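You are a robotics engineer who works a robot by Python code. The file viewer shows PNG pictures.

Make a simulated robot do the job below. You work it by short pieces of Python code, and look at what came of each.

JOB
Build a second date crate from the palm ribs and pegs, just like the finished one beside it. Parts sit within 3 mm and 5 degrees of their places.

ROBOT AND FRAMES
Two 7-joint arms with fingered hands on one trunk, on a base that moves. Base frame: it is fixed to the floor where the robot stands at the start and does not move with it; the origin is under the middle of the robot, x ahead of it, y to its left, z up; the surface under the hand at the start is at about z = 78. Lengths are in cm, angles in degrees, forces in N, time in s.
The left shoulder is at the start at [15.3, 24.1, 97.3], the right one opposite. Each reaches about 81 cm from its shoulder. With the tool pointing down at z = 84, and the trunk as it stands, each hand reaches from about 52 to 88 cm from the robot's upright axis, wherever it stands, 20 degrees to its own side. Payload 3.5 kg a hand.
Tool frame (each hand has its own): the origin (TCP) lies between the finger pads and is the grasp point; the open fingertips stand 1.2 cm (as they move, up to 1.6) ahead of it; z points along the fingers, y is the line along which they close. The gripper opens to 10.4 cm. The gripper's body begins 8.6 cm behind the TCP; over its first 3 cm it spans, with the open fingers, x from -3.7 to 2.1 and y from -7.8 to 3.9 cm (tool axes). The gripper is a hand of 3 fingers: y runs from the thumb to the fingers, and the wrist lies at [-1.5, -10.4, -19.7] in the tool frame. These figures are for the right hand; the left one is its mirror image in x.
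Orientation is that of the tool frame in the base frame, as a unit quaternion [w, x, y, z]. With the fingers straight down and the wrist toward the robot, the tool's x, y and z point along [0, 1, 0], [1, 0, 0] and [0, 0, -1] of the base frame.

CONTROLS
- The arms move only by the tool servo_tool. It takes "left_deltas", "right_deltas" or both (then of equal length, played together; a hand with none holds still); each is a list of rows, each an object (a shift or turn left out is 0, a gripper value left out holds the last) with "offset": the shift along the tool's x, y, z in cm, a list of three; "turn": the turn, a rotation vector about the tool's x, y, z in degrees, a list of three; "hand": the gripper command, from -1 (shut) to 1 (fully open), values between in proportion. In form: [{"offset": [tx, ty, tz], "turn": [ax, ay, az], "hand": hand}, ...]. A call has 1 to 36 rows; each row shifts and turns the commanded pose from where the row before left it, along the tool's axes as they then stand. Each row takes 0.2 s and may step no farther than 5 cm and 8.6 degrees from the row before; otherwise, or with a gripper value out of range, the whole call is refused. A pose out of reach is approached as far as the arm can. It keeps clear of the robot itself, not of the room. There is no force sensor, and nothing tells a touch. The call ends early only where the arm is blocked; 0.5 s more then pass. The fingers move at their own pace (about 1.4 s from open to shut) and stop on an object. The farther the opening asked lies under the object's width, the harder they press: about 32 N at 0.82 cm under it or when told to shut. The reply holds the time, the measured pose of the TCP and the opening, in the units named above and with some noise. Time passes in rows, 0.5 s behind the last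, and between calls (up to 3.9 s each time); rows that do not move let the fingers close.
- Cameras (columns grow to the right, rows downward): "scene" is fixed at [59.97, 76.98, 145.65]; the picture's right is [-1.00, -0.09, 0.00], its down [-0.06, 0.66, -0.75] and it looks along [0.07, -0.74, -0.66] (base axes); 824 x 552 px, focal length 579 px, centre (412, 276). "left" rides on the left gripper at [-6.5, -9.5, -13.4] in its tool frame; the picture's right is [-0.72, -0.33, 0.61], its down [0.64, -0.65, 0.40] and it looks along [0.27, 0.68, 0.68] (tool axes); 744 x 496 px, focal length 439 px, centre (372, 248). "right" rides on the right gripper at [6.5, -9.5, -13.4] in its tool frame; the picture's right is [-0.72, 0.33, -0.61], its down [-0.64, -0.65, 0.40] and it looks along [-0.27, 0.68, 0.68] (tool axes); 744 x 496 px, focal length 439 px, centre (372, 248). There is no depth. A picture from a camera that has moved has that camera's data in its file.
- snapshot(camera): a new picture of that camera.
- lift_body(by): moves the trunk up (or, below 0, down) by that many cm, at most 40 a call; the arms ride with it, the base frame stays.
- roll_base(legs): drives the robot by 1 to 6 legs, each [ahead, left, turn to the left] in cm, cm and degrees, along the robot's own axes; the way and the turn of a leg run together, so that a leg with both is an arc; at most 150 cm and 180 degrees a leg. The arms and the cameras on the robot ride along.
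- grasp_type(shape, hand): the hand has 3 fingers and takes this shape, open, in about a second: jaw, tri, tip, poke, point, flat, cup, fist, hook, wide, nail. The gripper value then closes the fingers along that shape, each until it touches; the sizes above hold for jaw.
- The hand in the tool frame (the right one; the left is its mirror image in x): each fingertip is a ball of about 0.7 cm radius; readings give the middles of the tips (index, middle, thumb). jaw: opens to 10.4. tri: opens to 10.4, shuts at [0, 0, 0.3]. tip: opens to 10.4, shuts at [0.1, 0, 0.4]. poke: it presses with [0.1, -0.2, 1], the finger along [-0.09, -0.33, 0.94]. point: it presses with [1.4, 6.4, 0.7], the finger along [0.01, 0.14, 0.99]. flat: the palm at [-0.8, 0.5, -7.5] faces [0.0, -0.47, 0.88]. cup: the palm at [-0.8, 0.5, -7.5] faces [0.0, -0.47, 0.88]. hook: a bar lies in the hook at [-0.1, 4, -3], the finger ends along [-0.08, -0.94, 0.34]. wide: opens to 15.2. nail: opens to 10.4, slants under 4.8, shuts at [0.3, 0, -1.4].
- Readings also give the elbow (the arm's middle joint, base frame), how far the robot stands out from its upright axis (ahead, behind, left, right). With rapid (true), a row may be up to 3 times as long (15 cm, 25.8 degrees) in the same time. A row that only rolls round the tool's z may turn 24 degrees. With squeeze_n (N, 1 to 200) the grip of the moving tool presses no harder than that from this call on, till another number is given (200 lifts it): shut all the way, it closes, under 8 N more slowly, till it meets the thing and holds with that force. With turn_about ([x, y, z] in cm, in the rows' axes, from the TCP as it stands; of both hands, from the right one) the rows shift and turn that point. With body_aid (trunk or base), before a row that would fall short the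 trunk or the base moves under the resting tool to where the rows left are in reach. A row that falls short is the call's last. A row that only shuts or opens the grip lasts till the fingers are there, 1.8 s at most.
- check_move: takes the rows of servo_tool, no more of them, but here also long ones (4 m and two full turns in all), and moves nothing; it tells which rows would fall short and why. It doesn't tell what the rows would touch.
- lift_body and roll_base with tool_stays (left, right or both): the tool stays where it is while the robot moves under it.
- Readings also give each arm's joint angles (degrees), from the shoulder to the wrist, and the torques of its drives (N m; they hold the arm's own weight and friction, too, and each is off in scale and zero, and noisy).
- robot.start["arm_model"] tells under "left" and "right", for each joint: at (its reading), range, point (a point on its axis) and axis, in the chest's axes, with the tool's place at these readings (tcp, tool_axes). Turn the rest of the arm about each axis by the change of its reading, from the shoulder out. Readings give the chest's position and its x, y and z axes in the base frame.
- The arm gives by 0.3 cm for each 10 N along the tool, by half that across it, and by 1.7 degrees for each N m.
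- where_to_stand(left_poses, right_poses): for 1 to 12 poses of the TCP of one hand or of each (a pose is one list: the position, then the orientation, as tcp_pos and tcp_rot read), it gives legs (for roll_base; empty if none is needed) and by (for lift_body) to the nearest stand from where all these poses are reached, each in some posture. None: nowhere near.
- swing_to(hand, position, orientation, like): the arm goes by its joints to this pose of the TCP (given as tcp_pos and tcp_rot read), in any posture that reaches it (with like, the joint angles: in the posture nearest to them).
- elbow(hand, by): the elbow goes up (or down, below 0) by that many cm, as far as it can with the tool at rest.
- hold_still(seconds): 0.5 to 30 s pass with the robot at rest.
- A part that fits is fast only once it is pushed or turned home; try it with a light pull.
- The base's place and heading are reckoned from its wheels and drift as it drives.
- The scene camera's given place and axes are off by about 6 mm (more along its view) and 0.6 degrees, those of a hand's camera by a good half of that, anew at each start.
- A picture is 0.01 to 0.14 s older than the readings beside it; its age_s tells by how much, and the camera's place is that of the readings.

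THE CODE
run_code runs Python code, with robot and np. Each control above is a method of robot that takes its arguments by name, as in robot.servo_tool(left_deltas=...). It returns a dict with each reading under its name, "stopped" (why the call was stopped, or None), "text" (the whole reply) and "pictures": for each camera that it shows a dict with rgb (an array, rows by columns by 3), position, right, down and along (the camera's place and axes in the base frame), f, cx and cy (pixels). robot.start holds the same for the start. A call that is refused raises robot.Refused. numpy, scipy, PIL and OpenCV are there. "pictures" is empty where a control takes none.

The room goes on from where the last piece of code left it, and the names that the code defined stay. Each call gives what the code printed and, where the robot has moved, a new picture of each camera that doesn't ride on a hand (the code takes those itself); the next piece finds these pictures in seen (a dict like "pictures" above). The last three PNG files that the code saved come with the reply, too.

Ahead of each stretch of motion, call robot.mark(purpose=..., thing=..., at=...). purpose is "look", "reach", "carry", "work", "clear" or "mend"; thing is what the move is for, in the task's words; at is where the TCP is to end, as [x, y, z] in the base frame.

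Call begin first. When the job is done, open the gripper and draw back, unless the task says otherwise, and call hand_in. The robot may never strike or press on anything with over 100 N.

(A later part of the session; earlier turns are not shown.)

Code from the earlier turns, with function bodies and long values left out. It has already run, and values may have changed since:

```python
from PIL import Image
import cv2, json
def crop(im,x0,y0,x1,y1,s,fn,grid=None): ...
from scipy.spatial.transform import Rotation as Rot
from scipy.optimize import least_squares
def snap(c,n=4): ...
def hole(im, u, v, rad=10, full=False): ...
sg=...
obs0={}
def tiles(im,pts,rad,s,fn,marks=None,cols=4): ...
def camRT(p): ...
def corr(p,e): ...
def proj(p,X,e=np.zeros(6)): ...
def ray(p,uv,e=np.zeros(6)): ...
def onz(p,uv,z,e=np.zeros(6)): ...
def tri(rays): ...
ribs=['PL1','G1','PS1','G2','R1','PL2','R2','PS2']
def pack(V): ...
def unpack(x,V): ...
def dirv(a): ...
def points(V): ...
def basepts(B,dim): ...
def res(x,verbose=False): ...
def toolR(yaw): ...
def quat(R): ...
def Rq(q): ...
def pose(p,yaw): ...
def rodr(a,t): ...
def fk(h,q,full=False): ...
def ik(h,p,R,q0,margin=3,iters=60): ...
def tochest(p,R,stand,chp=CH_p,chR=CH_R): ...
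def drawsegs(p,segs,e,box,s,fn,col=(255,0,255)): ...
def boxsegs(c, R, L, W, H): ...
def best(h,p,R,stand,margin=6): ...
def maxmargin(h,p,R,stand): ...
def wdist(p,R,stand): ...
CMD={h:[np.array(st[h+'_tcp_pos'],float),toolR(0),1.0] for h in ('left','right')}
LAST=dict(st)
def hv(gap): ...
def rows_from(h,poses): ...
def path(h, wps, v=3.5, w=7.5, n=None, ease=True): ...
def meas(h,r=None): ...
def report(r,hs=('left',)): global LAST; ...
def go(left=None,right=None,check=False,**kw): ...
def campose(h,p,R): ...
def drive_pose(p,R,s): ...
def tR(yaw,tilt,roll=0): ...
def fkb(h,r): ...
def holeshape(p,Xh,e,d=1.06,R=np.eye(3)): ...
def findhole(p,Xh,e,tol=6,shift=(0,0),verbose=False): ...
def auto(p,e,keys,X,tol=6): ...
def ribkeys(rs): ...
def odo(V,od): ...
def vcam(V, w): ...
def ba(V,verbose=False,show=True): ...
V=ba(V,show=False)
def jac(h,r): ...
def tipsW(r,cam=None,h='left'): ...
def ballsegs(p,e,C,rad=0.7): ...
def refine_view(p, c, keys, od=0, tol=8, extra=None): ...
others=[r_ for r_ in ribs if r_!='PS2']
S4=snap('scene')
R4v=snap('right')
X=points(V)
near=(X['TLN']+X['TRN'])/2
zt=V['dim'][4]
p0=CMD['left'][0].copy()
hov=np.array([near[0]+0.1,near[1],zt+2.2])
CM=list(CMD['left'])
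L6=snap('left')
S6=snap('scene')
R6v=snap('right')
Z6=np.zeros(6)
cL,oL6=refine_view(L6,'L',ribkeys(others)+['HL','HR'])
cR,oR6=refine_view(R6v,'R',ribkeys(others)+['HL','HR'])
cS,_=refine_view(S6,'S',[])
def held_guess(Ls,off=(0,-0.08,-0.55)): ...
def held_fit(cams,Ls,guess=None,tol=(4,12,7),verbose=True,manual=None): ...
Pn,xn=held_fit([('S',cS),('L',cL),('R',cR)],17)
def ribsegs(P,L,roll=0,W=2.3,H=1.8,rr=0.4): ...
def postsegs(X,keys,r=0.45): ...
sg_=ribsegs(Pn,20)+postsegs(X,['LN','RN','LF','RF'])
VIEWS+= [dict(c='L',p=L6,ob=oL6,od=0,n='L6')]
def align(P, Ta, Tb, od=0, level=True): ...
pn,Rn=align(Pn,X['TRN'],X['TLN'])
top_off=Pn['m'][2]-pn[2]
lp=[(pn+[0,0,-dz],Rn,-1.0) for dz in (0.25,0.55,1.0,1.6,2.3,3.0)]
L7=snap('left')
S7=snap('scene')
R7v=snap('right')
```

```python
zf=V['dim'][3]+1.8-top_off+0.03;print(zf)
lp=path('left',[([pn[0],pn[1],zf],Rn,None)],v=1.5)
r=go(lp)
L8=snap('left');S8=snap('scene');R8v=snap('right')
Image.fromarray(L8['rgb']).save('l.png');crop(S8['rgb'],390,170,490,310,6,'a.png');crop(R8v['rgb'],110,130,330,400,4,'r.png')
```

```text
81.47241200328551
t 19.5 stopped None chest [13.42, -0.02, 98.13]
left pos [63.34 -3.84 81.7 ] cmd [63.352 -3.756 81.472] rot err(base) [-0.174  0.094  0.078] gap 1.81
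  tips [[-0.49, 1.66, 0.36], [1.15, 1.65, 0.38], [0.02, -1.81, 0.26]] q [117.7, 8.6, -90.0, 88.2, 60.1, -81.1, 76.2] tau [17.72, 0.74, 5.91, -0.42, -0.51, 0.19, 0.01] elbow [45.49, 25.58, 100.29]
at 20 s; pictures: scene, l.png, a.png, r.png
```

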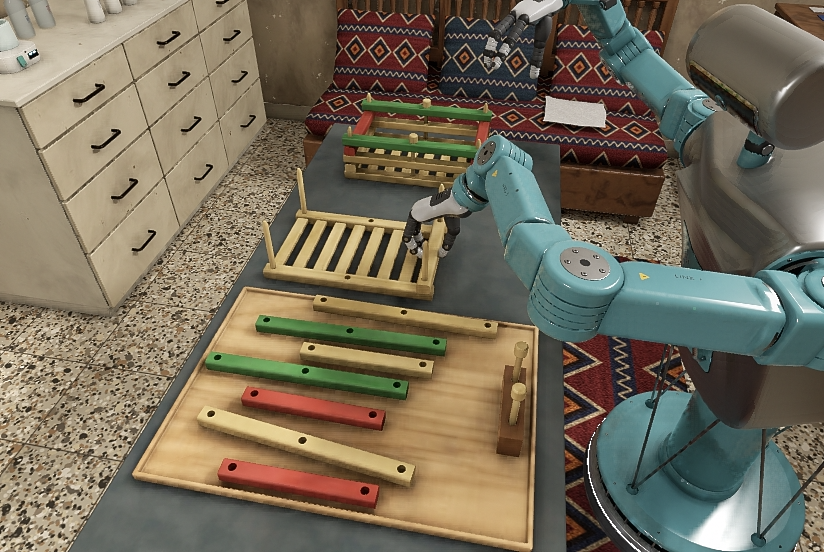

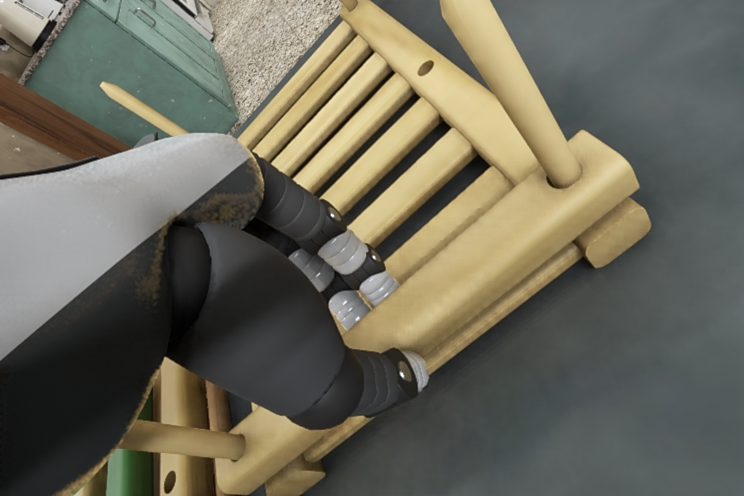

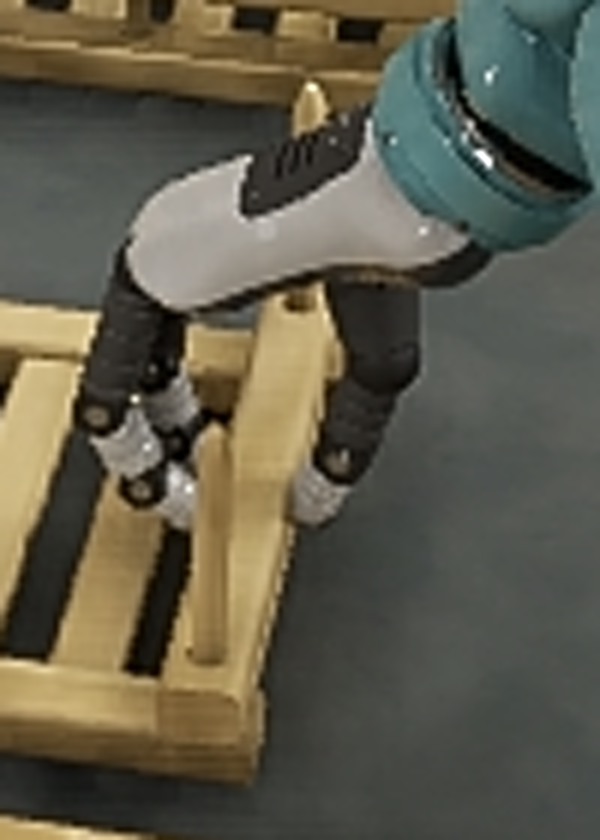

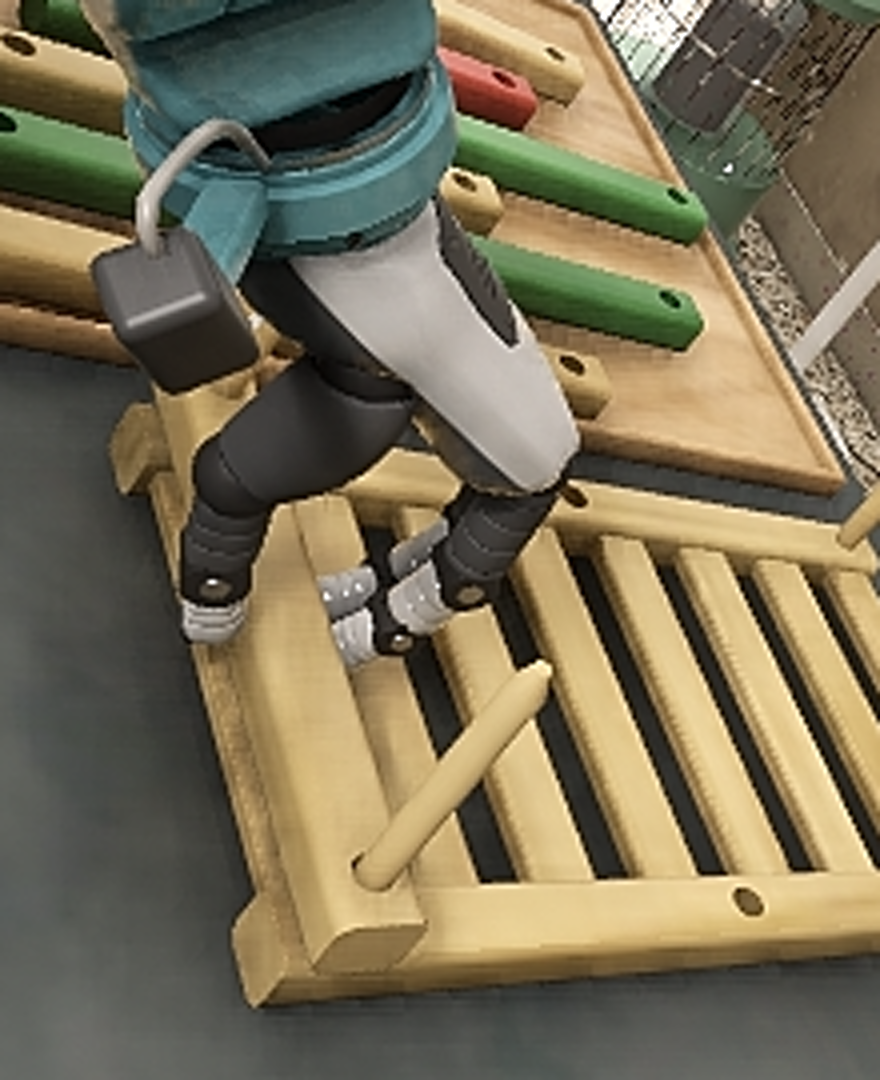

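```python
p0,Rc,_=CMD['left']
robot.mark(purpose='clear',thing='plain short palm rib',at=[float(p0[0]),float(p0[1]+3),96.0])
lp=[(p0,Rc,hv(3.6))]
CM=list(CMD['left']);CMD['left']=list(lp[-1])
lp+=path('left',[(p0+[0,0,9.5],None,None),(p0+[-0.5,3,14.5],-15,hv(3.3))],v=3.5);CMD['left']=CM
r=go(lp)
S9=snap('scene');R9v=snap('right');L9=snap('left')
crop(S9['rgb'],250,150,470,310,5,'a.png');Image.fromarray(L9['rgb']).save('l.png')
```

```text
t 22.6 stopped None chest [13.31, 0.06, 98.28]
left pos [62.82 -0.77 96.04] cmd [62.852 -0.756 95.972] rot err(base) [-0.091 -0.07  -0.114] gap 3.18
  tips [[-0.56, 2.36, 0.37], [1.13, 2.46, 0.32], [0.01, -2.43, 0.27]] q [129.3, 13.4, -78.9, 84.5, 74.8, -86.1, 56.4] tau [18.62, 0.94, 6.35, -1.15, -0.55, 0.31, 0.0] elbow [43.76, 28.25, 107.28]
at 23 s; pictures: scene, a.png, l.png
```

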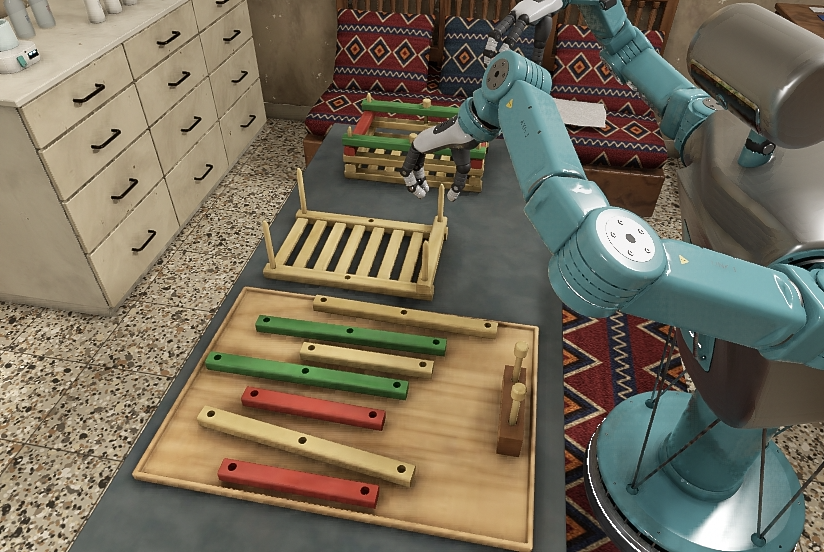

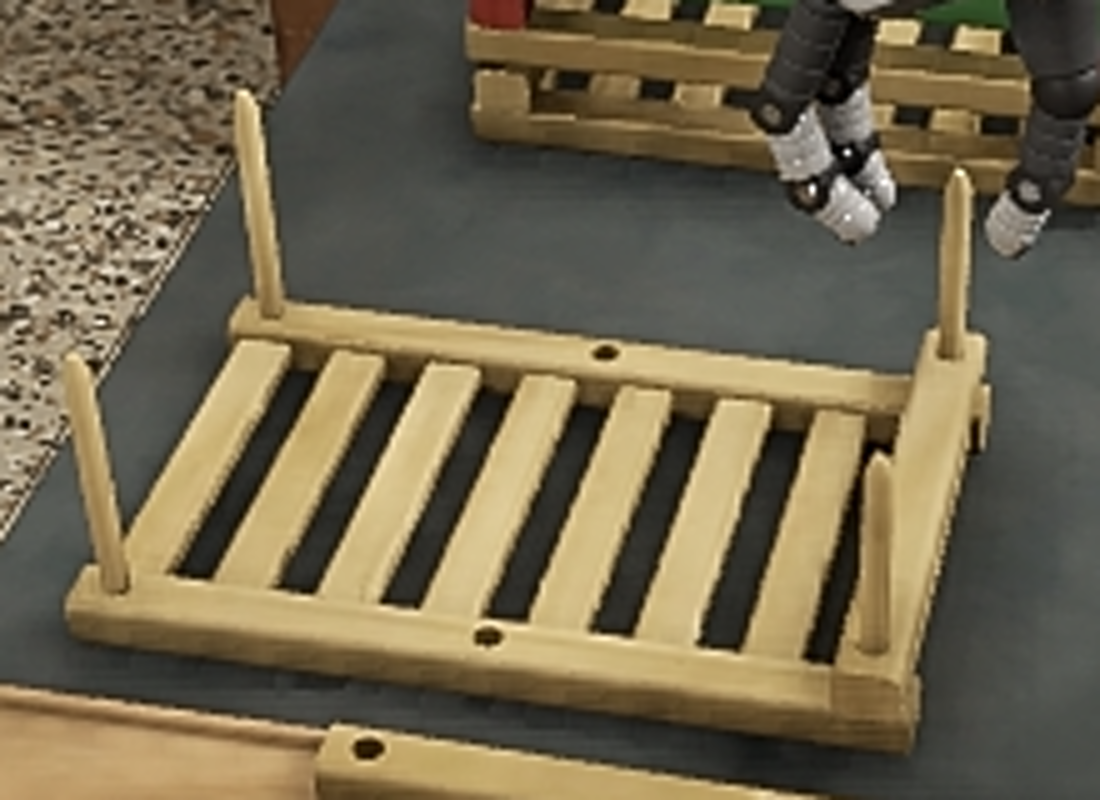

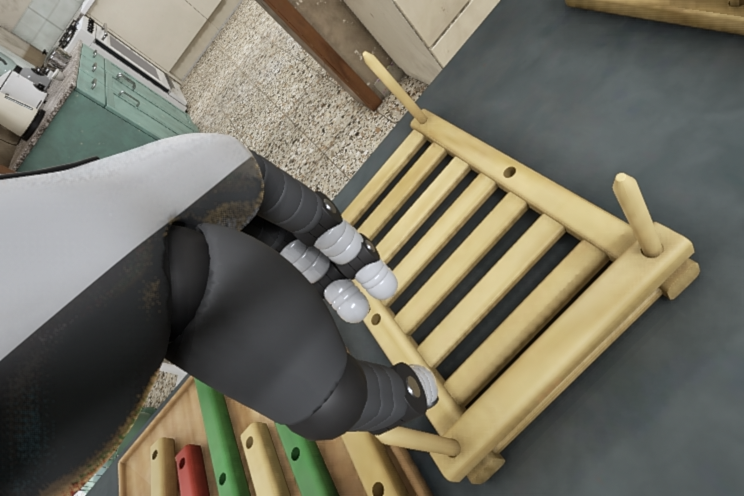

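```python
print({k:hole(S9['rgb'],*sg[k],7)-obs0['S'][k] for k in ['HL','HR']})
rb=LAST
robot.mark(purpose='reach',thing='second plain short palm rib',at=[float(V['PS1'][0]),float(V['PS1'][1]),80.1])
r=robot.roll_base(legs=[[12.6,3.6,-12]])
print(r['text']);LAST=r
S10=snap('scene');R10=snap('right');L10=snap('left')
Image.fromarray(L10['rgb']).save('l.png');Image.fromarray(R10['rgb']).save('r.png')
```

```text
{'HL': array([-0.291,  0.199]), 'HR': array([0.294, 0.149])}
time_s: 24.1
left_tcp_pos: [74.17, -11.68, 96.1]
left_tcp_rot: [0.001, 0.853, 0.521, -0.001]
left_finger_gap: 3.18
left_shape: jaw
left_fingertips: [[-0.56, 2.36, 0.37], [1.13, 2.46, 0.32], [0.01, -2.43, 0.27]]
left_joint angles: [129.3, 13.4, -78.9, 84.4, 74.7, -86.1, 56.4]
left_joint torques: [18.62, 1.35, 6.44, -0.95, -0.55, 0.28, 0.01]
left_elbow: [61.67, 20.79, 107.12]
right_tcp_pos: [57.09, -34.95, 105.94]
right_tcp_rot: [0.058, 0.484, 0.853, 0.187]
right_finger_gap: 10.34
right_shape: jaw
right_fingertips: [[0.57, 5.82, 0.36], [-1.03, 5.86, 0.43], [-0.05, -5.94, 0.19]]
right_joint angles: [113.9, 74.4, -43.9, 110.3, 113.4, -74.9, 4.3]
right_joint torques: [5.8, -0.18, 4.86, -0.68, 0.12, 1.04, 0.15]
right_elbow: [26.33, -54.57, 99.79]
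trunk travel left (down, up): [-7.7, 67.7]
robot x, y, heading: [12.77, 2.27, -12.2]
stands out: [69.2, 24.0, 34.8, 59.6]
chest position: [25.8, -0.4, 98.32]
chest axes: [[0.9082, -0.1953, -0.3702], [0.2103, 0.9776, 0.0001], [0.362, -0.0779, 0.9289]]
at 24 s; pictures: scene, l.png, r.png
```

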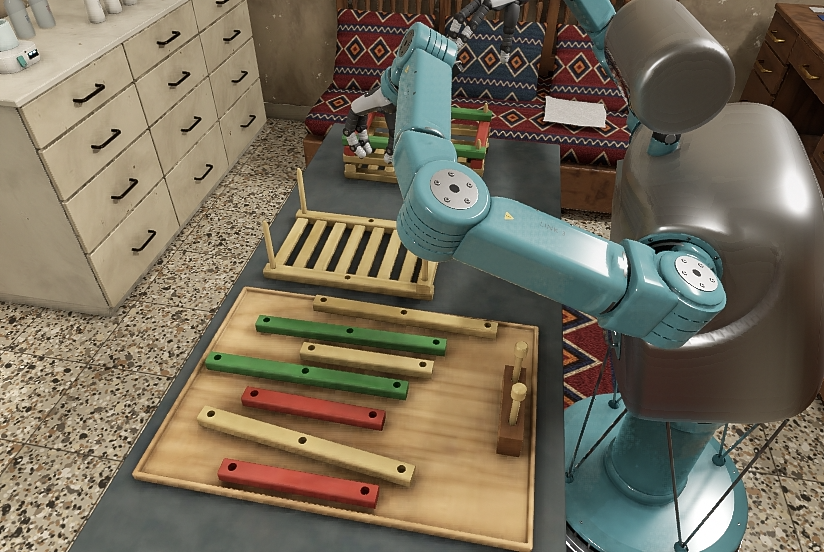

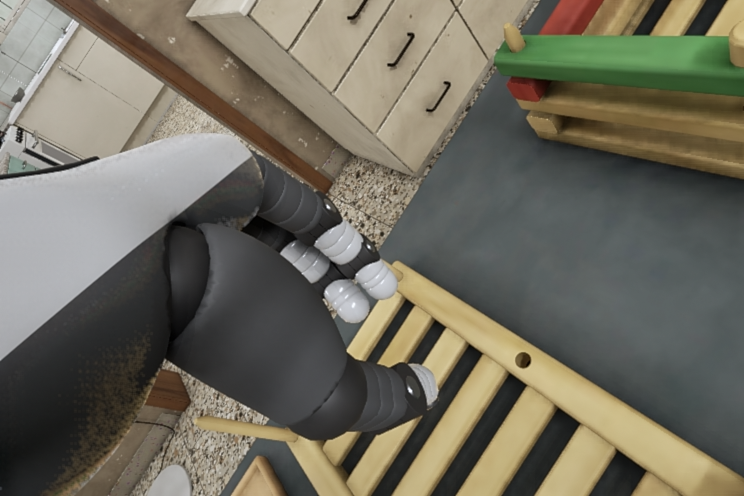

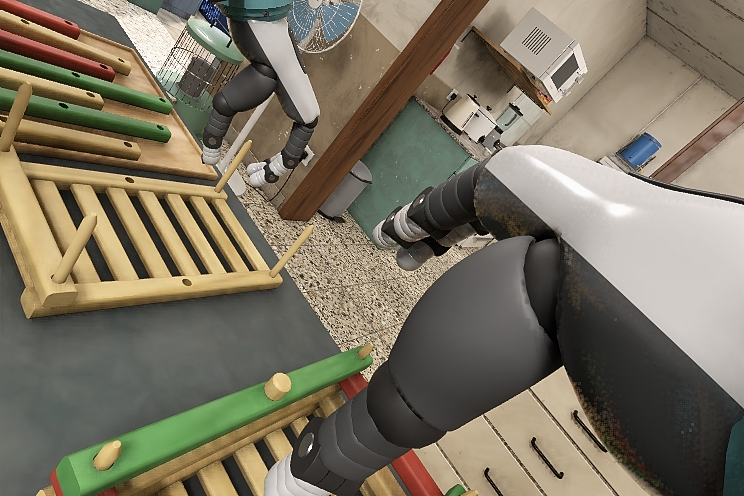

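```python
V['base2']=V['base'].copy();V['od1']=np.zeros(3)
_points=points
def points(V):
    X=_points(V)
    for k in V:
        if k.startswith('base') and k!='base':
            for kk,v in basepts(V[k],V['dim']).items(): X[kk+k[4:]]=v
    return X
tray=[r_ for r_ in ribs if r_!='PS2']
X=points(V)
def getobs(p,c,od,keys,tol):
    return auto(vcam(V,dict(c=c,p=p,od=od,n='tmp')),Z6,keys,X,tol)
ks=ribkeys(tray)+['HL2','HR2']
oS10=getobs(S10,'S',0,ks,3);oR10=getobs(R10,'R',1,ks,6);oL10=getobs(L10,'L',1,ks,10);oL9=getobs(L9,'L',0,ks,8);oR9=getobs(R9v,'R',0,ks,5)
for o,p,c,od in ((oS10,S10,'S',0),(oR10,R10,'R',1),(oL10,L10,'L',1),(oL9,L9,'L',0),(oR9,R9v,'R',0)):
    cam=vcam(V,dict(c=c,p=p,od=od,n='tmp'));print(c,{k:(o[k]-proj(cam,X[k])).round(1).tolist() for k in o})
tiles(R10['rgb'],[(250,141),(27,85),(311,226.5),(93,215.5)],10,16,'a.png')
tiles(L9['rgb'],[(365,54),(621,177)],14,12,'b.png',cols=2)
tiles(S10['rgb'],[(264.4,221.3),(298.4,168.6)],10,16,'c.png',cols=2)
```

```text
S {'PL1a': [-0.0, 0.1], 'PL1m': [-0.1, 0.0], 'PL1b': [-0.1, -0.1], 'G1a': [-0.1, -0.0], 'G1m': [-0.1, -0.1], 'G1b': [-0.1, 0.0], 'PS1a': [-0.0, 0.0], 'PS1b': [-0.1, 0.0], 'G2a': [-0.1, -0.0], 'G2m': [-0.1, -0.0], 'G2b': [-0.1, -0.0], 'R1a': [-0.1, 0.0], 'R1b': [-0.1, 0.0], 'PL2a': [-0.1, -0.1], 'PL2m': [-0.1, -0.0], 'PL2b': [-0.1, -0.1], 'R2a': [-0.1, -0.0], 'R2b': [-0.1, -0.1], 'HL2': [-0.3, 0.2], 'HR2': [0.3, 0.1]}
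R {'PL1a': [1.1, 1.6], 'G1a': [1.0, 1.6], 'G1m': [1.4, 1.7], 'PS1a': [1.4, 1.7], 'G2a': [1.0, 1.5], 'G2m': [1.4, 1.8], 'R1a': [1.5, 1.8], 'PL2a': [1.2, 1.6], 'PL2m': [1.6, 1.8], 'R2a': [1.5, 1.8], 'HL2': [1.2, 1.4], 'HR2': [0.3, 1.5]}
L {'HR2': [2.7, -1.1]}
L {'G1m': [-0.1, 0.1], 'PS1a': [-0.3, 0.1], 'G2m': [-0.4, 0.3], 'R1a': [-0.6, 0.3], 'PL2a': [-0.5, 0.3], 'HL2': [-0.4, 0.0], 'HR2': [0.4, 0.4]}
R {'PL1a': [-0.4, 0.8], 'PL1m': [-0.7, 1.1], 'PL1b': [-1.1, 1.3], 'G1a': [-0.1, 0.8], 'G1m': [-0.5, 0.9], 'G1b': [-0.8, 1.0], 'PS1a': [-0.5, 0.8], 'PS1b': [-0.8, 1.0], 'G2b': [-0.7, 0.8], 'PL2a': [-0.3, 0.7], 'PL2m': [-0.4, 0.8], 'PL2b': [-0.8, 0.7], 'R2b': [-0.7, 0.6], 'HL2': [-0.3, 0.8], 'HR2': [-0.5, 1.3]}
at 24 s; pictures: a.png, b.png, c.png
```

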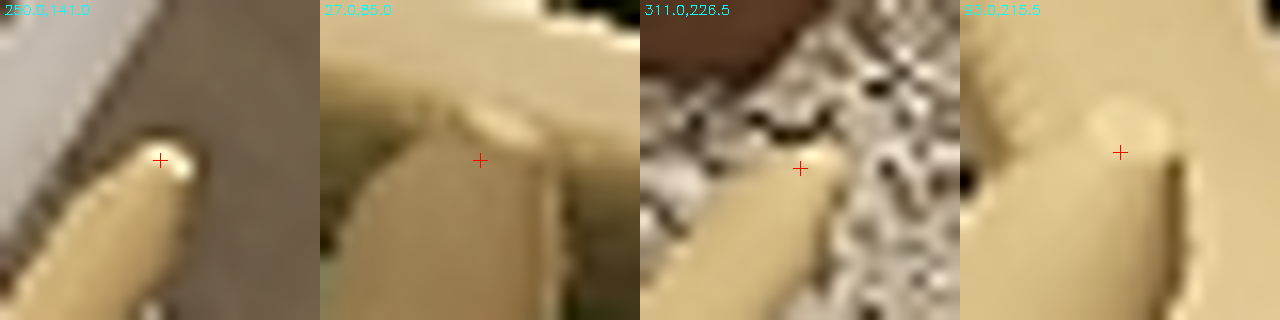

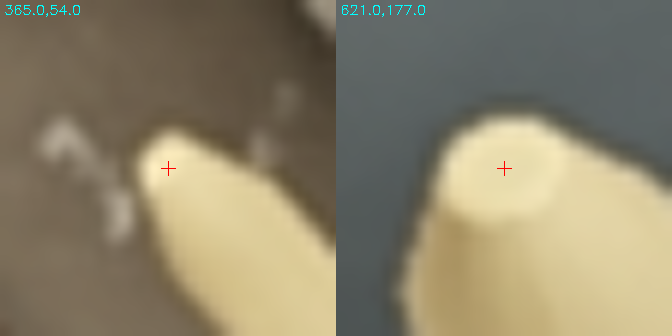

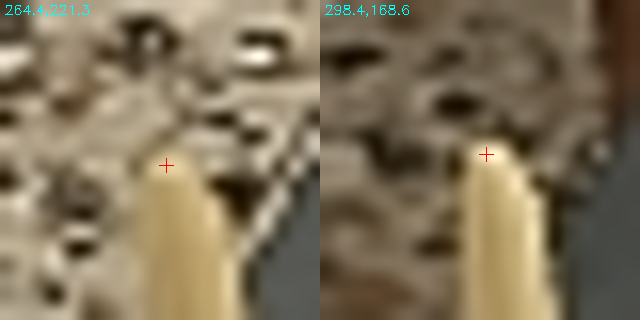

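```python
oR10.update({'TLF2':np.array((250.5,141.1)),'TLN2':np.array((28.4,82.9)),'TRF2':np.array((312.3,225.6)),'TRN2':np.array((93.6,214.0))})
oL9.update({'TRF2':np.array((364.6,53.5)),'TRN2':np.array((621.0,177.0))})
VIEWS+=[dict(c='S',p=S10,ob=oS10,od=0,n='S10'),dict(c='R',p=R10,ob=oR10,od=1,n='R10'),dict(c='L',p=L10,ob=oL10,od=1,n='L10'),dict(c='L',p=L9,ob=oL9,od=0,n='L9'),dict(c='R',p=R9v,ob=oR9,od=0,n='R9')]
SN=np.array([.07,.07,.07,.08,.08,.08])
V=ba(V);X=points(V)
# nominal mount of the left camera in the tool frame
MR=Rot.from_rotvec(np.mean([[-38.79,-47.985,-134.427],[-38.76,-48.056,-134.299],[-38.954,-47.868,-134.373],[-38.871,-47.958,-134.357]],0),degrees=True).as_matrix();Mt=np.array([-6.5,-9.5,-13.43])
def tool_from_cam(cam):
    Rc,tc=camRT(cam);e=V['eL']
    R0_=Rc@Rot.from_rotvec(np.radians(e[3:])).as_matrix().T;t0=tc-R0_@e[:3]
    R=R0_@MR.T;return t0-R@Mt,R
w={w['n']:w for w in VIEWS}
for n in ['L1','L4','L6','L9','L10']:
    p,R=tool_from_cam(vcam(V,w[n]));print(n,p,np.degrees(Rot.from_matrix(R@toolR(0).T).as_rotvec()))
cL=vcam(V,w['L6']);p,R=tool_from_cam(cL)
P6,_=held_fit([('S',vcam(V,w['S0'])|{'rgb':S6['rgb']}),('L',cL)],17,guess=Pn)
print('rib in tool',R.T@(P6['m']-p),R.T@(P6['b']-P6['a'])/17)
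```

```text
S0 26 rms 0.063 worst TLF [ 0.278 -0.048] None
L0 20 rms 0.034 worst HL [0.078 0.011] [ 0.054  0.022 -0.057  0.076  0.034 -0.048]
R0 11 rms 0.111 worst TRF [0.137 0.319] [ 0.037 -0.016  0.03  -0.007 -0.032  0.027]
L1 12 rms 0.03 worst PS1a [-0.097 -0.018] [-0.076 -0.062  0.069 -0.023 -0.04  -0.011]
R1 23 rms 0.084 worst TRN [-0.272  0.38 ] [-0.06  -0.09  -0.136 -0.057  0.03  -0.009]
L3 9 rms 0.036 worst R1b [-0.015 -0.083] [-0.02   0.063  0.025  0.051  0.004  0.106]
R3 16 rms 0.05 worst HL [0.124 0.034] [ 0.     0.049  0.122  0.061  0.035 -0.03 ]
L4 7 rms 0.036 worst G2m [ 0.094 -0.041] [ 0.026 -0.036 -0.031 -0.032  0.065 -0.02 ]
L6 5 rms 0.037 worst PS1a [ 0.044 -0.068] [ 0.005 -0.007 -0.026 -0.089 -0.001  0.029]
S10 20 rms 0.053 worst HR2 [-0.11   0.058] None
R10 16 rms 0.126 worst TRF2 [0.509 0.04 ] [-0.053 -0.029  0.005 -0.012 -0.022  0.005]
L10 1 rms 0.013 worst HR2 [-0.018  0.001] [ 0.053  0.029  0.022  0.019 -0.04   0.009]
L9 9 rms 0.081 worst TRF2 [-0.031 -0.27 ] [-0.039  0.011 -0.01  -0.028 -0.022 -0.055]
R9 15 rms 0.064 worst PL2m [-0.135 -0.118] [ 0.078  0.062 -0.03   0.009  0.004  0.001]
PL1 [66.757 11.431 -6.184] [0.104 0.108 0.086]
G1 [74.647 16.389 -3.898] [0.107 0.111 0.08 ]
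PS1 [71.312 21.181 -4.895] [0.109 0.11  0.082]
G2 [79.638 24.908 -4.744] [0.112 0.113 0.081]
R1 [77.298 30.478 -5.9  ] [0.116 0.112 0.087]
PL2 [ 77.312  36.254 -11.7  ] [0.12  0.113 0.084]
R2 [76.631 41.598 -4.852] [0.124 0.113 0.095]
PS2 [ 57.354  30.194 -99.163] [0.115 0.108 0.083]
base [76.663 -5.109 -4.855] [0.1   0.111 0.088]
dim [27.001 17.001 80.557 79.958 89.951] [0.01  0.009 0.159 0.16  0.16 ]
eS [ 0.194 -0.361 -0.571  0.302  0.236 -0.607] [0.165 0.174 0.112 0.04  0.068 0.058]
eL [-0.085  0.247  0.313  0.096  0.01  -0.055] [0.109 0.142 0.133 0.059 0.052 0.064]
eR [ 0.106  0.012 -0.293 -0.029  0.031  0.244] [0.156 0.101 0.116 0.064 0.066 0.053]
base2 [76.661 -5.075 -5.127] [0.101 0.112 0.087]
od1 [-0.121  0.102  0.159] [0.094 0.071 0.087]
L1 [57.242 30.013 87.09 ] [ 0.154 -0.088 -9.293]
L4 [58.134 28.273 80.13 ] [  0.19   -0.07  -12.305]
L6 [63.134 -4.115 92.186] [ 0.044  0.198 -5.046]
L9 [62.75  -0.908 95.973] [ -0.069  -0.052 -15.161]
L10 [ 74.027 -11.648  95.986] [ -0.049   0.009 -26.982]
held [63.103 -4.119 92.586 86.458 -0.142] sd [0.017 0.019 0.021 0.126 0.157]
   S a [441.956 170.647] [0.061 0.076]
   S b [428.954 227.107] [-0.02   0.023]
   L a [562.61  171.324] [-0.017 -0.262]
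   L b [239.19  448.777] [-0.045  0.037]
rib in tool [-0.006 -0.032 -0.4  ] [ 1.    -0.026  0.003]
at 24 s; pictures: none, as the robot has not moved
```

```python
cS=vcam(V,w['S0'])
cR4,_=refine_view(R4v,'R',ribkeys(tray)+['HL','HR']);cR6,_=refine_view(R6v,'R',ribkeys(tray)+['HL','HR'])
def rectify(cam,rgb,p,R,x,yr=(-6,7),zr=(-8,2.5),s=70):
    ys=np.arange(yr[0],yr[1],1/s);zs=np.arange(zr[0],zr[1],1/s);Y,Zz=np.meshgrid(ys,zs)
    Pw=p+np.stack([0*Y+x,Y,Zz],-1)@R.T;q=(proj(cam,Pw)-0.5).astype(np.float32)
    a=cv2.remap(rgb,q[...,0],q[...,1],cv2.INTER_CUBIC)
    for y in range(yr[0],yr[1]): cv2.line(a,(int((y-yr[0])*s),0),(int((y-yr[0])*s),a.shape[0]),(0,255,255),1);cv2.putText(a,str(y),(int((y-yr[0])*s)+2,12),0,0.45,(255,255,0),1)
    for z in range(zr[0],3): cv2.line(a,(0,int((z-zr[0])*s)),(a.shape[1],int((z-zr[0])*s)),(0,255,255),1);cv2.putText(a,str(z),(2,int((z-zr[0])*s)-2),0,0.45,(255,255,0),1)
    return a
p4,R4_=tool_from_cam(vcam(V,w['L4']));p6,R6_=tool_from_cam(vcam(V,w['L6']))
Image.fromarray(rectify(cR4,R4v['rgb'],p4,R4_,-0.58)).save('a.png')
Image.fromarray(rectify(cR6,R6v['rgb'],p6,R6_,-0.58)).save('b.png')
Image.fromarray(rectify(cS,S4['rgb'],p4,R4_,1.15)).save('c.png')
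print('rim',[onz(cS,u,z) for u,z in [((245,287),79.5),((537,327),79.5),((132,474),79.5),((528,547),79.5)]])
print(tri([ray(cS,(245.5,287.5)),ray(vcam(V,w['R0']),(229,79)),ray(vcam(V,w['L0']),(542.5,1))]),tri([ray(cS,(133,474)),ray(vcam(V,w['L0']),(361,159))]))
```

```text
R view fit 18 n [-0.012  0.033  0.123  0.059  0.027 -0.026] rms 0.0716585544232087
R view fit 9 n [ 0.06   0.061 -0.033 -0.002 -0.012 -0.014] rms 0.0663078356338957
rim [array([94.464,  7.246, 79.5  ]), array([45.419, 11.408, 79.5  ]), array([97.638, 42.538, 79.5  ]), array([48.693, 46.617, 79.5  ])]
[94.457  7.03  79.142] [97.792 42.265 79.089]
at 24 s; pictures: a.png, b.png, c.png
```

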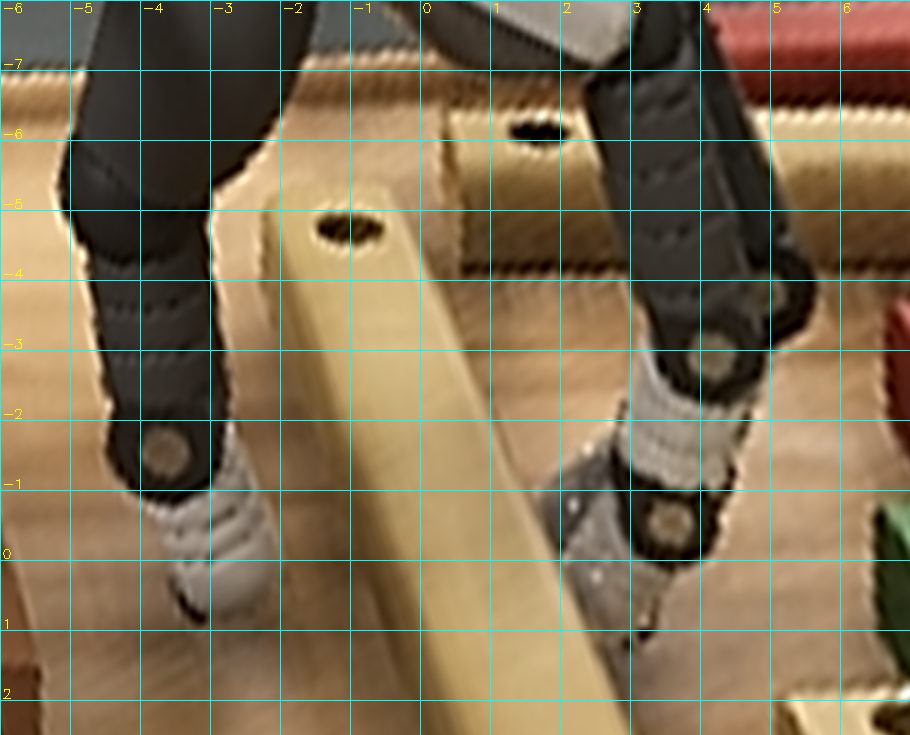

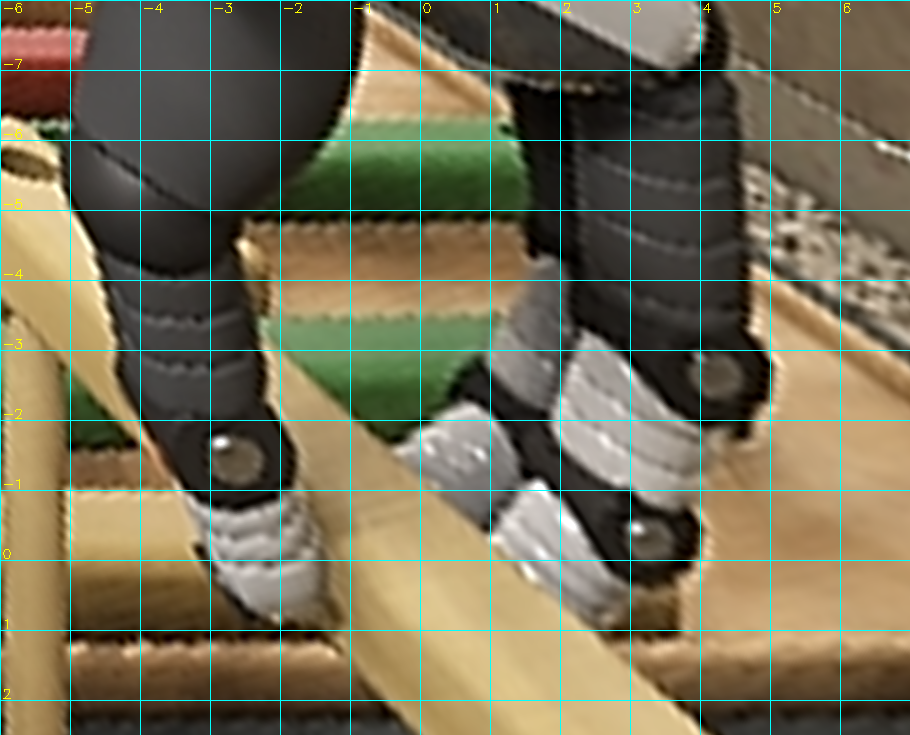

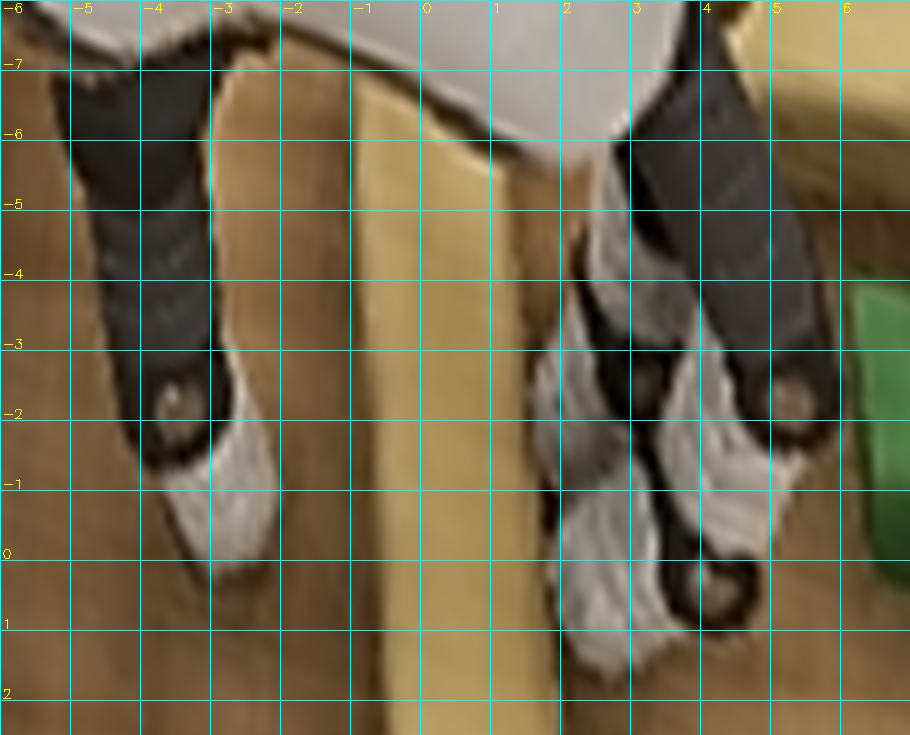

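```python
def sync(cam,g=None):
    p,R=tool_from_cam(cam)
    print('sync dp',p-CMD['left'][0],'dr',np.degrees(Rot.from_matrix(R@CMD['left'][1].T).as_rotvec()))
    CMD['left'][0]=p;CMD['left'][1]=R
def chain(*segs):
    CM=list(CMD['left']);out=[]
    for s in segs:
        lp=s() if callable(s) else s
        out+=lp;CMD['left']=list(lp[-1])
    CMD['left']=CM;return out
sync(vcam(V,w['L10']));CMD['left'][2]=hv(3.3)
c=V['PS1'];zr=V['dim'][2]
robot.mark(purpose='reach',thing='second plain short palm rib',at=[float(c[0]),float(c[1]),80.1])
lp=path('left',[([72.5,9,93.5],-72,None),([c[0],c[1]-0.5,87],c[2]-88,None),([c[0],c[1],83.5],c[2]-90,None)],v=4.0,w=8)
lp=[(a,b,hv(2.8)) for a,b,_ in lp]
print(len(lp),np.array([a[0] for a in lp]).round(1).tolist())
r=go(lp)
L11=snap('left');S11=snap('scene');R11=snap('right')
Image.fromarray(L11['rgb']).save('l.png');Image.fromarray(R11['rgb']).save('r.png')
cL,oL11=refine_view(L11,'L',ribkeys(tray),od=1);print(oL11.keys());print(tool_from_cam(cL))
```

```text
sync dp [ 11.175 -10.892   0.014] dr [ -0.047   0.015 -11.982]
12 [[73.9, -10.0, 96.0], [73.7, -6.8, 95.8], [73.5, -3.3, 95.5], [73.2, 0.2, 95.1], [72.9, 3.7, 94.5], [72.7, 7.1, 93.9], [72.3, 10.6, 93.1], [71.9, 14.7, 91.7], [71.5, 18.4, 89.7], [71.3, 20.6, 87.2], [71.3, 21.1, 84.8], [71.3, 21.2, 83.5]]
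t 27.0 stopped None chest [25.95, -0.54, 98.38]
left pos [71.57 21.1  83.28] cmd [71.312 21.181 83.5  ] rot err(base) [-0.229  0.01  -0.263] gap 2.89
  tips [[-0.64, 2.09, 0.34], [1.09, 2.15, 0.41], [0.01, -2.12, 0.24]] q [98.5, 68.6, -62.8, 97.6, 117.3, -83.1, -53.2] tau [12.91, 2.46, 6.59, -0.03, 0.59, 0.29, -0.01] elbow [51.62, 46.36, 95.99]
L view fit 6 n [ 0.01   0.027  0.018 -0.035  0.015 -0.09 ] rms 0.07129888560778207
dict_keys(['PL1m', 'G1a', 'G1b', 'PS1a', 'PS1b', 'G2b'])
(array([71.443, 21.191, 83.302]), array([[ 0.996, -0.087,  0.   ],
       [-0.087, -0.996, -0.004],
       [ 0.001,  0.004, -1.   ]]))
at 27 s; pictures: scene, l.png, r.png
```

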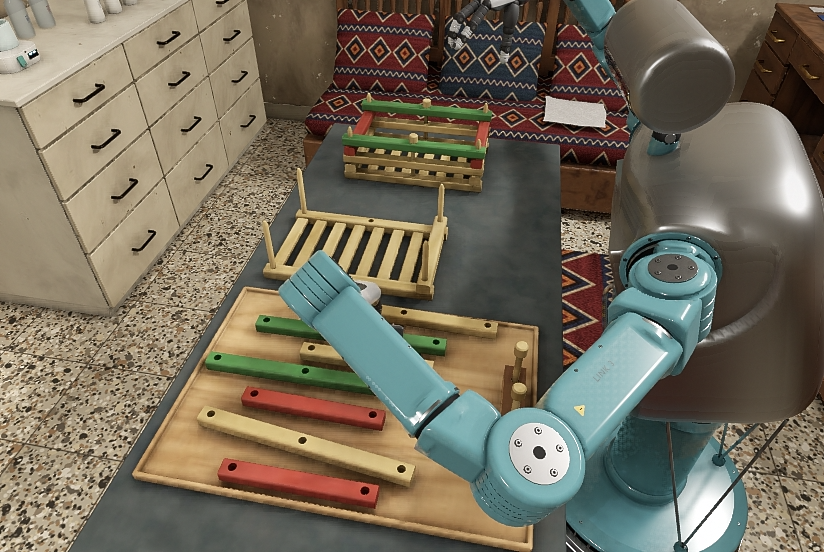

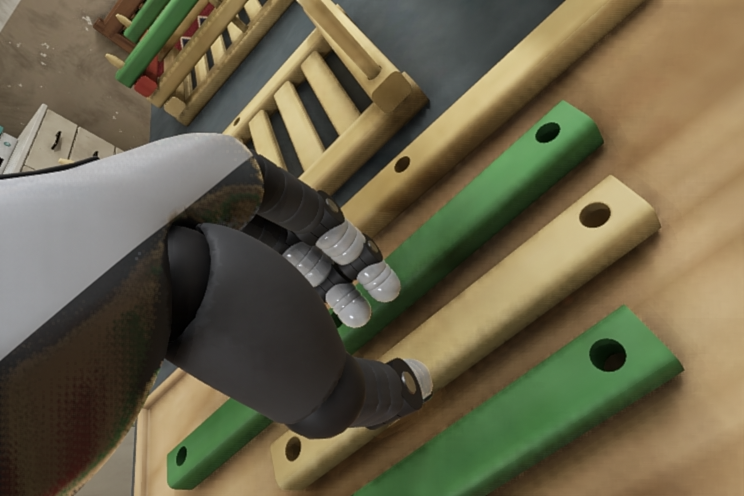

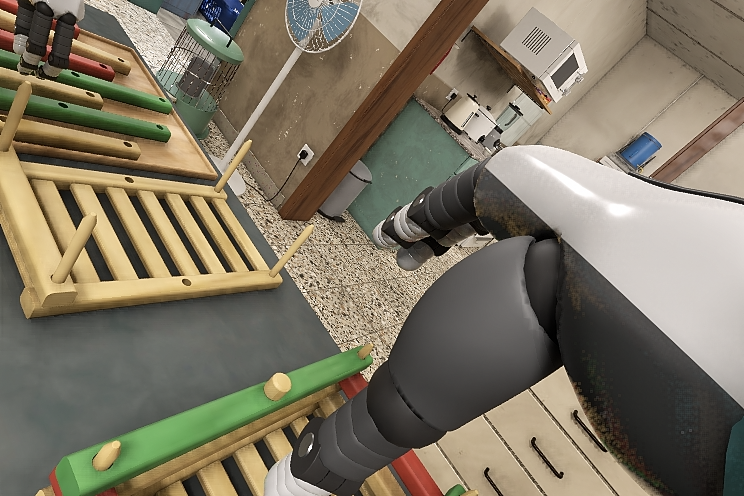

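```python
sync(cL)
c=V['PS1'];Rg=toolR(c[2]-90);c3=np.array([c[0],c[1],zr]);ty=Rg[:,1];g=CMD['left'][2]
up=np.array([0,0,1.])
lp=[(c3+ty*y+up*z,Rg,g) for y,z in [(-0.05,1.9),(-0.1,0.9),(-0.12,0.38),(-0.45,0.3),(-0.95,0.25),(-1.35,0.22),(-1.3,0.0),(-1.12,-0.33),(-1.1,-0.45)]]
r=go(lp)
L12=snap('left');R12=snap('right')
Image.fromarray(L12['rgb']).save('l.png');crop(R12['rgb'],0,20,180,180,5,'r.png')
cL,oL12=refine_view(L12,'L',ribkeys(['PL1','G1'])+['HL2','HR2'],od=1);print(oL12.keys());print(tool_from_cam(cL))
```

```text
sync dp [ 0.131  0.011 -0.198] dr [-0.243 -0.018 -0.097]
t 29.1 stopped None chest [25.94, -0.54, 98.39]
left pos [71.51 22.24 80.24] cmd [71.406 22.277 80.107] rot err(base) [ 0.229 -0.01  -0.263] gap 2.95
  tips [[-0.64, 2.09, 0.34], [1.09, 2.15, 0.41], [0.01, -2.12, 0.24]] q [94.2, 70.3, -63.4, 97.8, 116.3, -80.4, -56.9] tau [12.25, 2.42, 6.53, 0.14, 0.56, 0.24, 0.0] elbow [50.71, 46.78, 95.0]
L view fit 3 n [ 0.07   0.017 -0.038  0.003 -0.036 -0.009] rms 0.028747084721270213
dict_keys(['PL1m', 'G1b', 'HR2'])
(array([71.444, 22.345, 80.195]), array([[ 0.996, -0.085, -0.001],
       [-0.085, -0.996,  0.004],
       [-0.001, -0.004, -1.   ]]))
at 29 s; pictures: scene, l.png, r.png
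```

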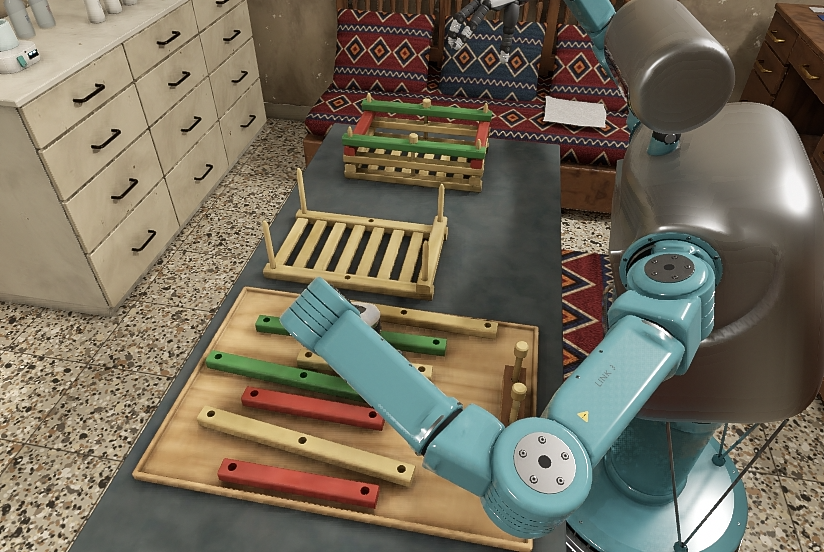

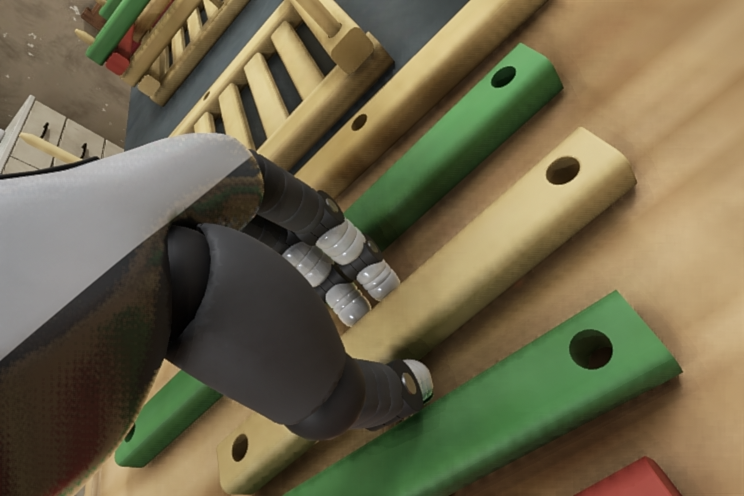

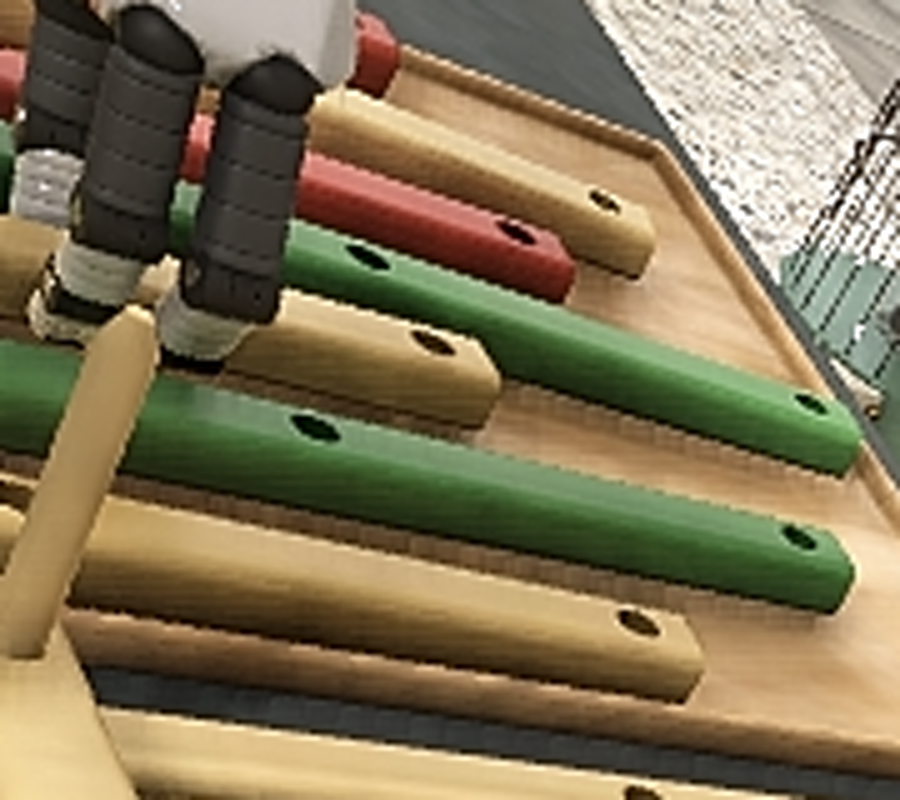

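```python
def close_ok(n=6):
    p,R,_=CMD['left'];z0=LAST['left_tcp_pos'][2]
    r=go([(p,R,-1.0)],squeeze_n=n)
    t=np.array(r['left_fingertips'])
    ok=1.6<r['left_finger_gap']<2.5 and r['left_tcp_pos'][2]-z0<0.35 and (t[0,1]-t[2,1])>3.2
    print('grip ok',ok);return ok
def lift2(h=2.0):
    p,R,g=CMD['left'];return [(p+[0,0,0.7],R,g),(p+[0,0,h],R,g)]
B=V['base2'].copy();XB=basepts(B,V['dim']);zt=V['dim'][4];zb=V['dim'][3]
far=(XB['TLF']+XB['TRF'])/2;p0=CMD['left'][0].copy()
def carry_far():
    return chain(lift2,lambda:path('left',[(p0+[0.5,-0.5,8],None,None),([77,15.5,93.2],-68,None),([86.5,1,93.5],-20,None),([far[0],far[1],zt+2.25],B[2]-1.0,None)],v=3.4,w=7.8))
lp=carry_far();print(len(lp));go(lp,check=True)
if close_ok():
    robot.mark(purpose='carry',thing='second plain short palm rib',at=[float(far[0]),float(far[1]),81.4])
    lp=carry_far();print(np.array([a[0] for a in lp]).round(1).tolist())
    r=go(lp)
L13=snap('left');S13=snap('scene');R13=snap('right')
Image.fromarray(L13['rgb']).save('l.png');Image.fromarray(R13['rgb']).save('r.png')
```

```text
18
every row is in reach
left fingertips at the last pose, as now bent (base frame): [[92.1, -7.2, 91.8], [92.3, -5.6, 91.9], [87.9, -6.2, 91.9]]
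t 30.0 stopped None chest [25.94, -0.53, 98.39]
left pos [71.51 22.24 80.22] cmd [71.406 22.277 80.107] rot err(base) [ 0.229 -0.01  -0.263] gap 2.05
  tips [[-0.61, 1.67, 0.47], [1.04, 1.53, 0.46], [0.01, -1.82, 0.33]] q [94.2, 70.3, -63.4, 97.7, 116.3, -80.4, -56.9] tau [12.79, 2.92, 6.66, 0.24, 0.77, 0.22, 0.01] elbow [50.71, 46.78, 95.0]
grip ok True
[[71.4, 22.3, 80.8], [71.4, 22.3, 82.1], [71.4, 22.2, 83.8], [71.7, 22.0, 86.9], [72.2, 21.4, 89.1], [73.5, 19.9, 91.0], [75.2, 17.8, 92.5], [76.9, 15.7, 93.2], [78.3, 13.7, 93.3], [79.8, 11.6, 93.4], [81.3, 9.4, 93.4], [82.8, 7.1, 93.5], [84.3, 4.7, 93.5], [85.8, 2.2, 93.5], [87.2, -0.4, 93.4], [88.7, -3.3, 92.9], [89.7, -5.4, 92.4], [90.1, -6.3, 92.2]]
t 34.2 stopped None chest [25.95, -0.49, 98.03]
left pos [90.25 -6.43 92.29] cmd [90.107 -6.281 92.201] rot err(base) [ 0.009  0.162 -0.035] gap 2.08
  tips [[-0.61, 1.67, 0.47], [1.04, 1.53, 0.46], [0.01, -1.82, 0.33]] q [124.0, 4.1, -79.9, 43.7, 64.3, -80.2, 45.1] tau [21.7, 0.12, 4.29, -0.06, -0.6, 0.41, -0.01] elbow [61.76, 15.91, 104.12]
at 34 s; pictures: scene, l.png, r.png
```

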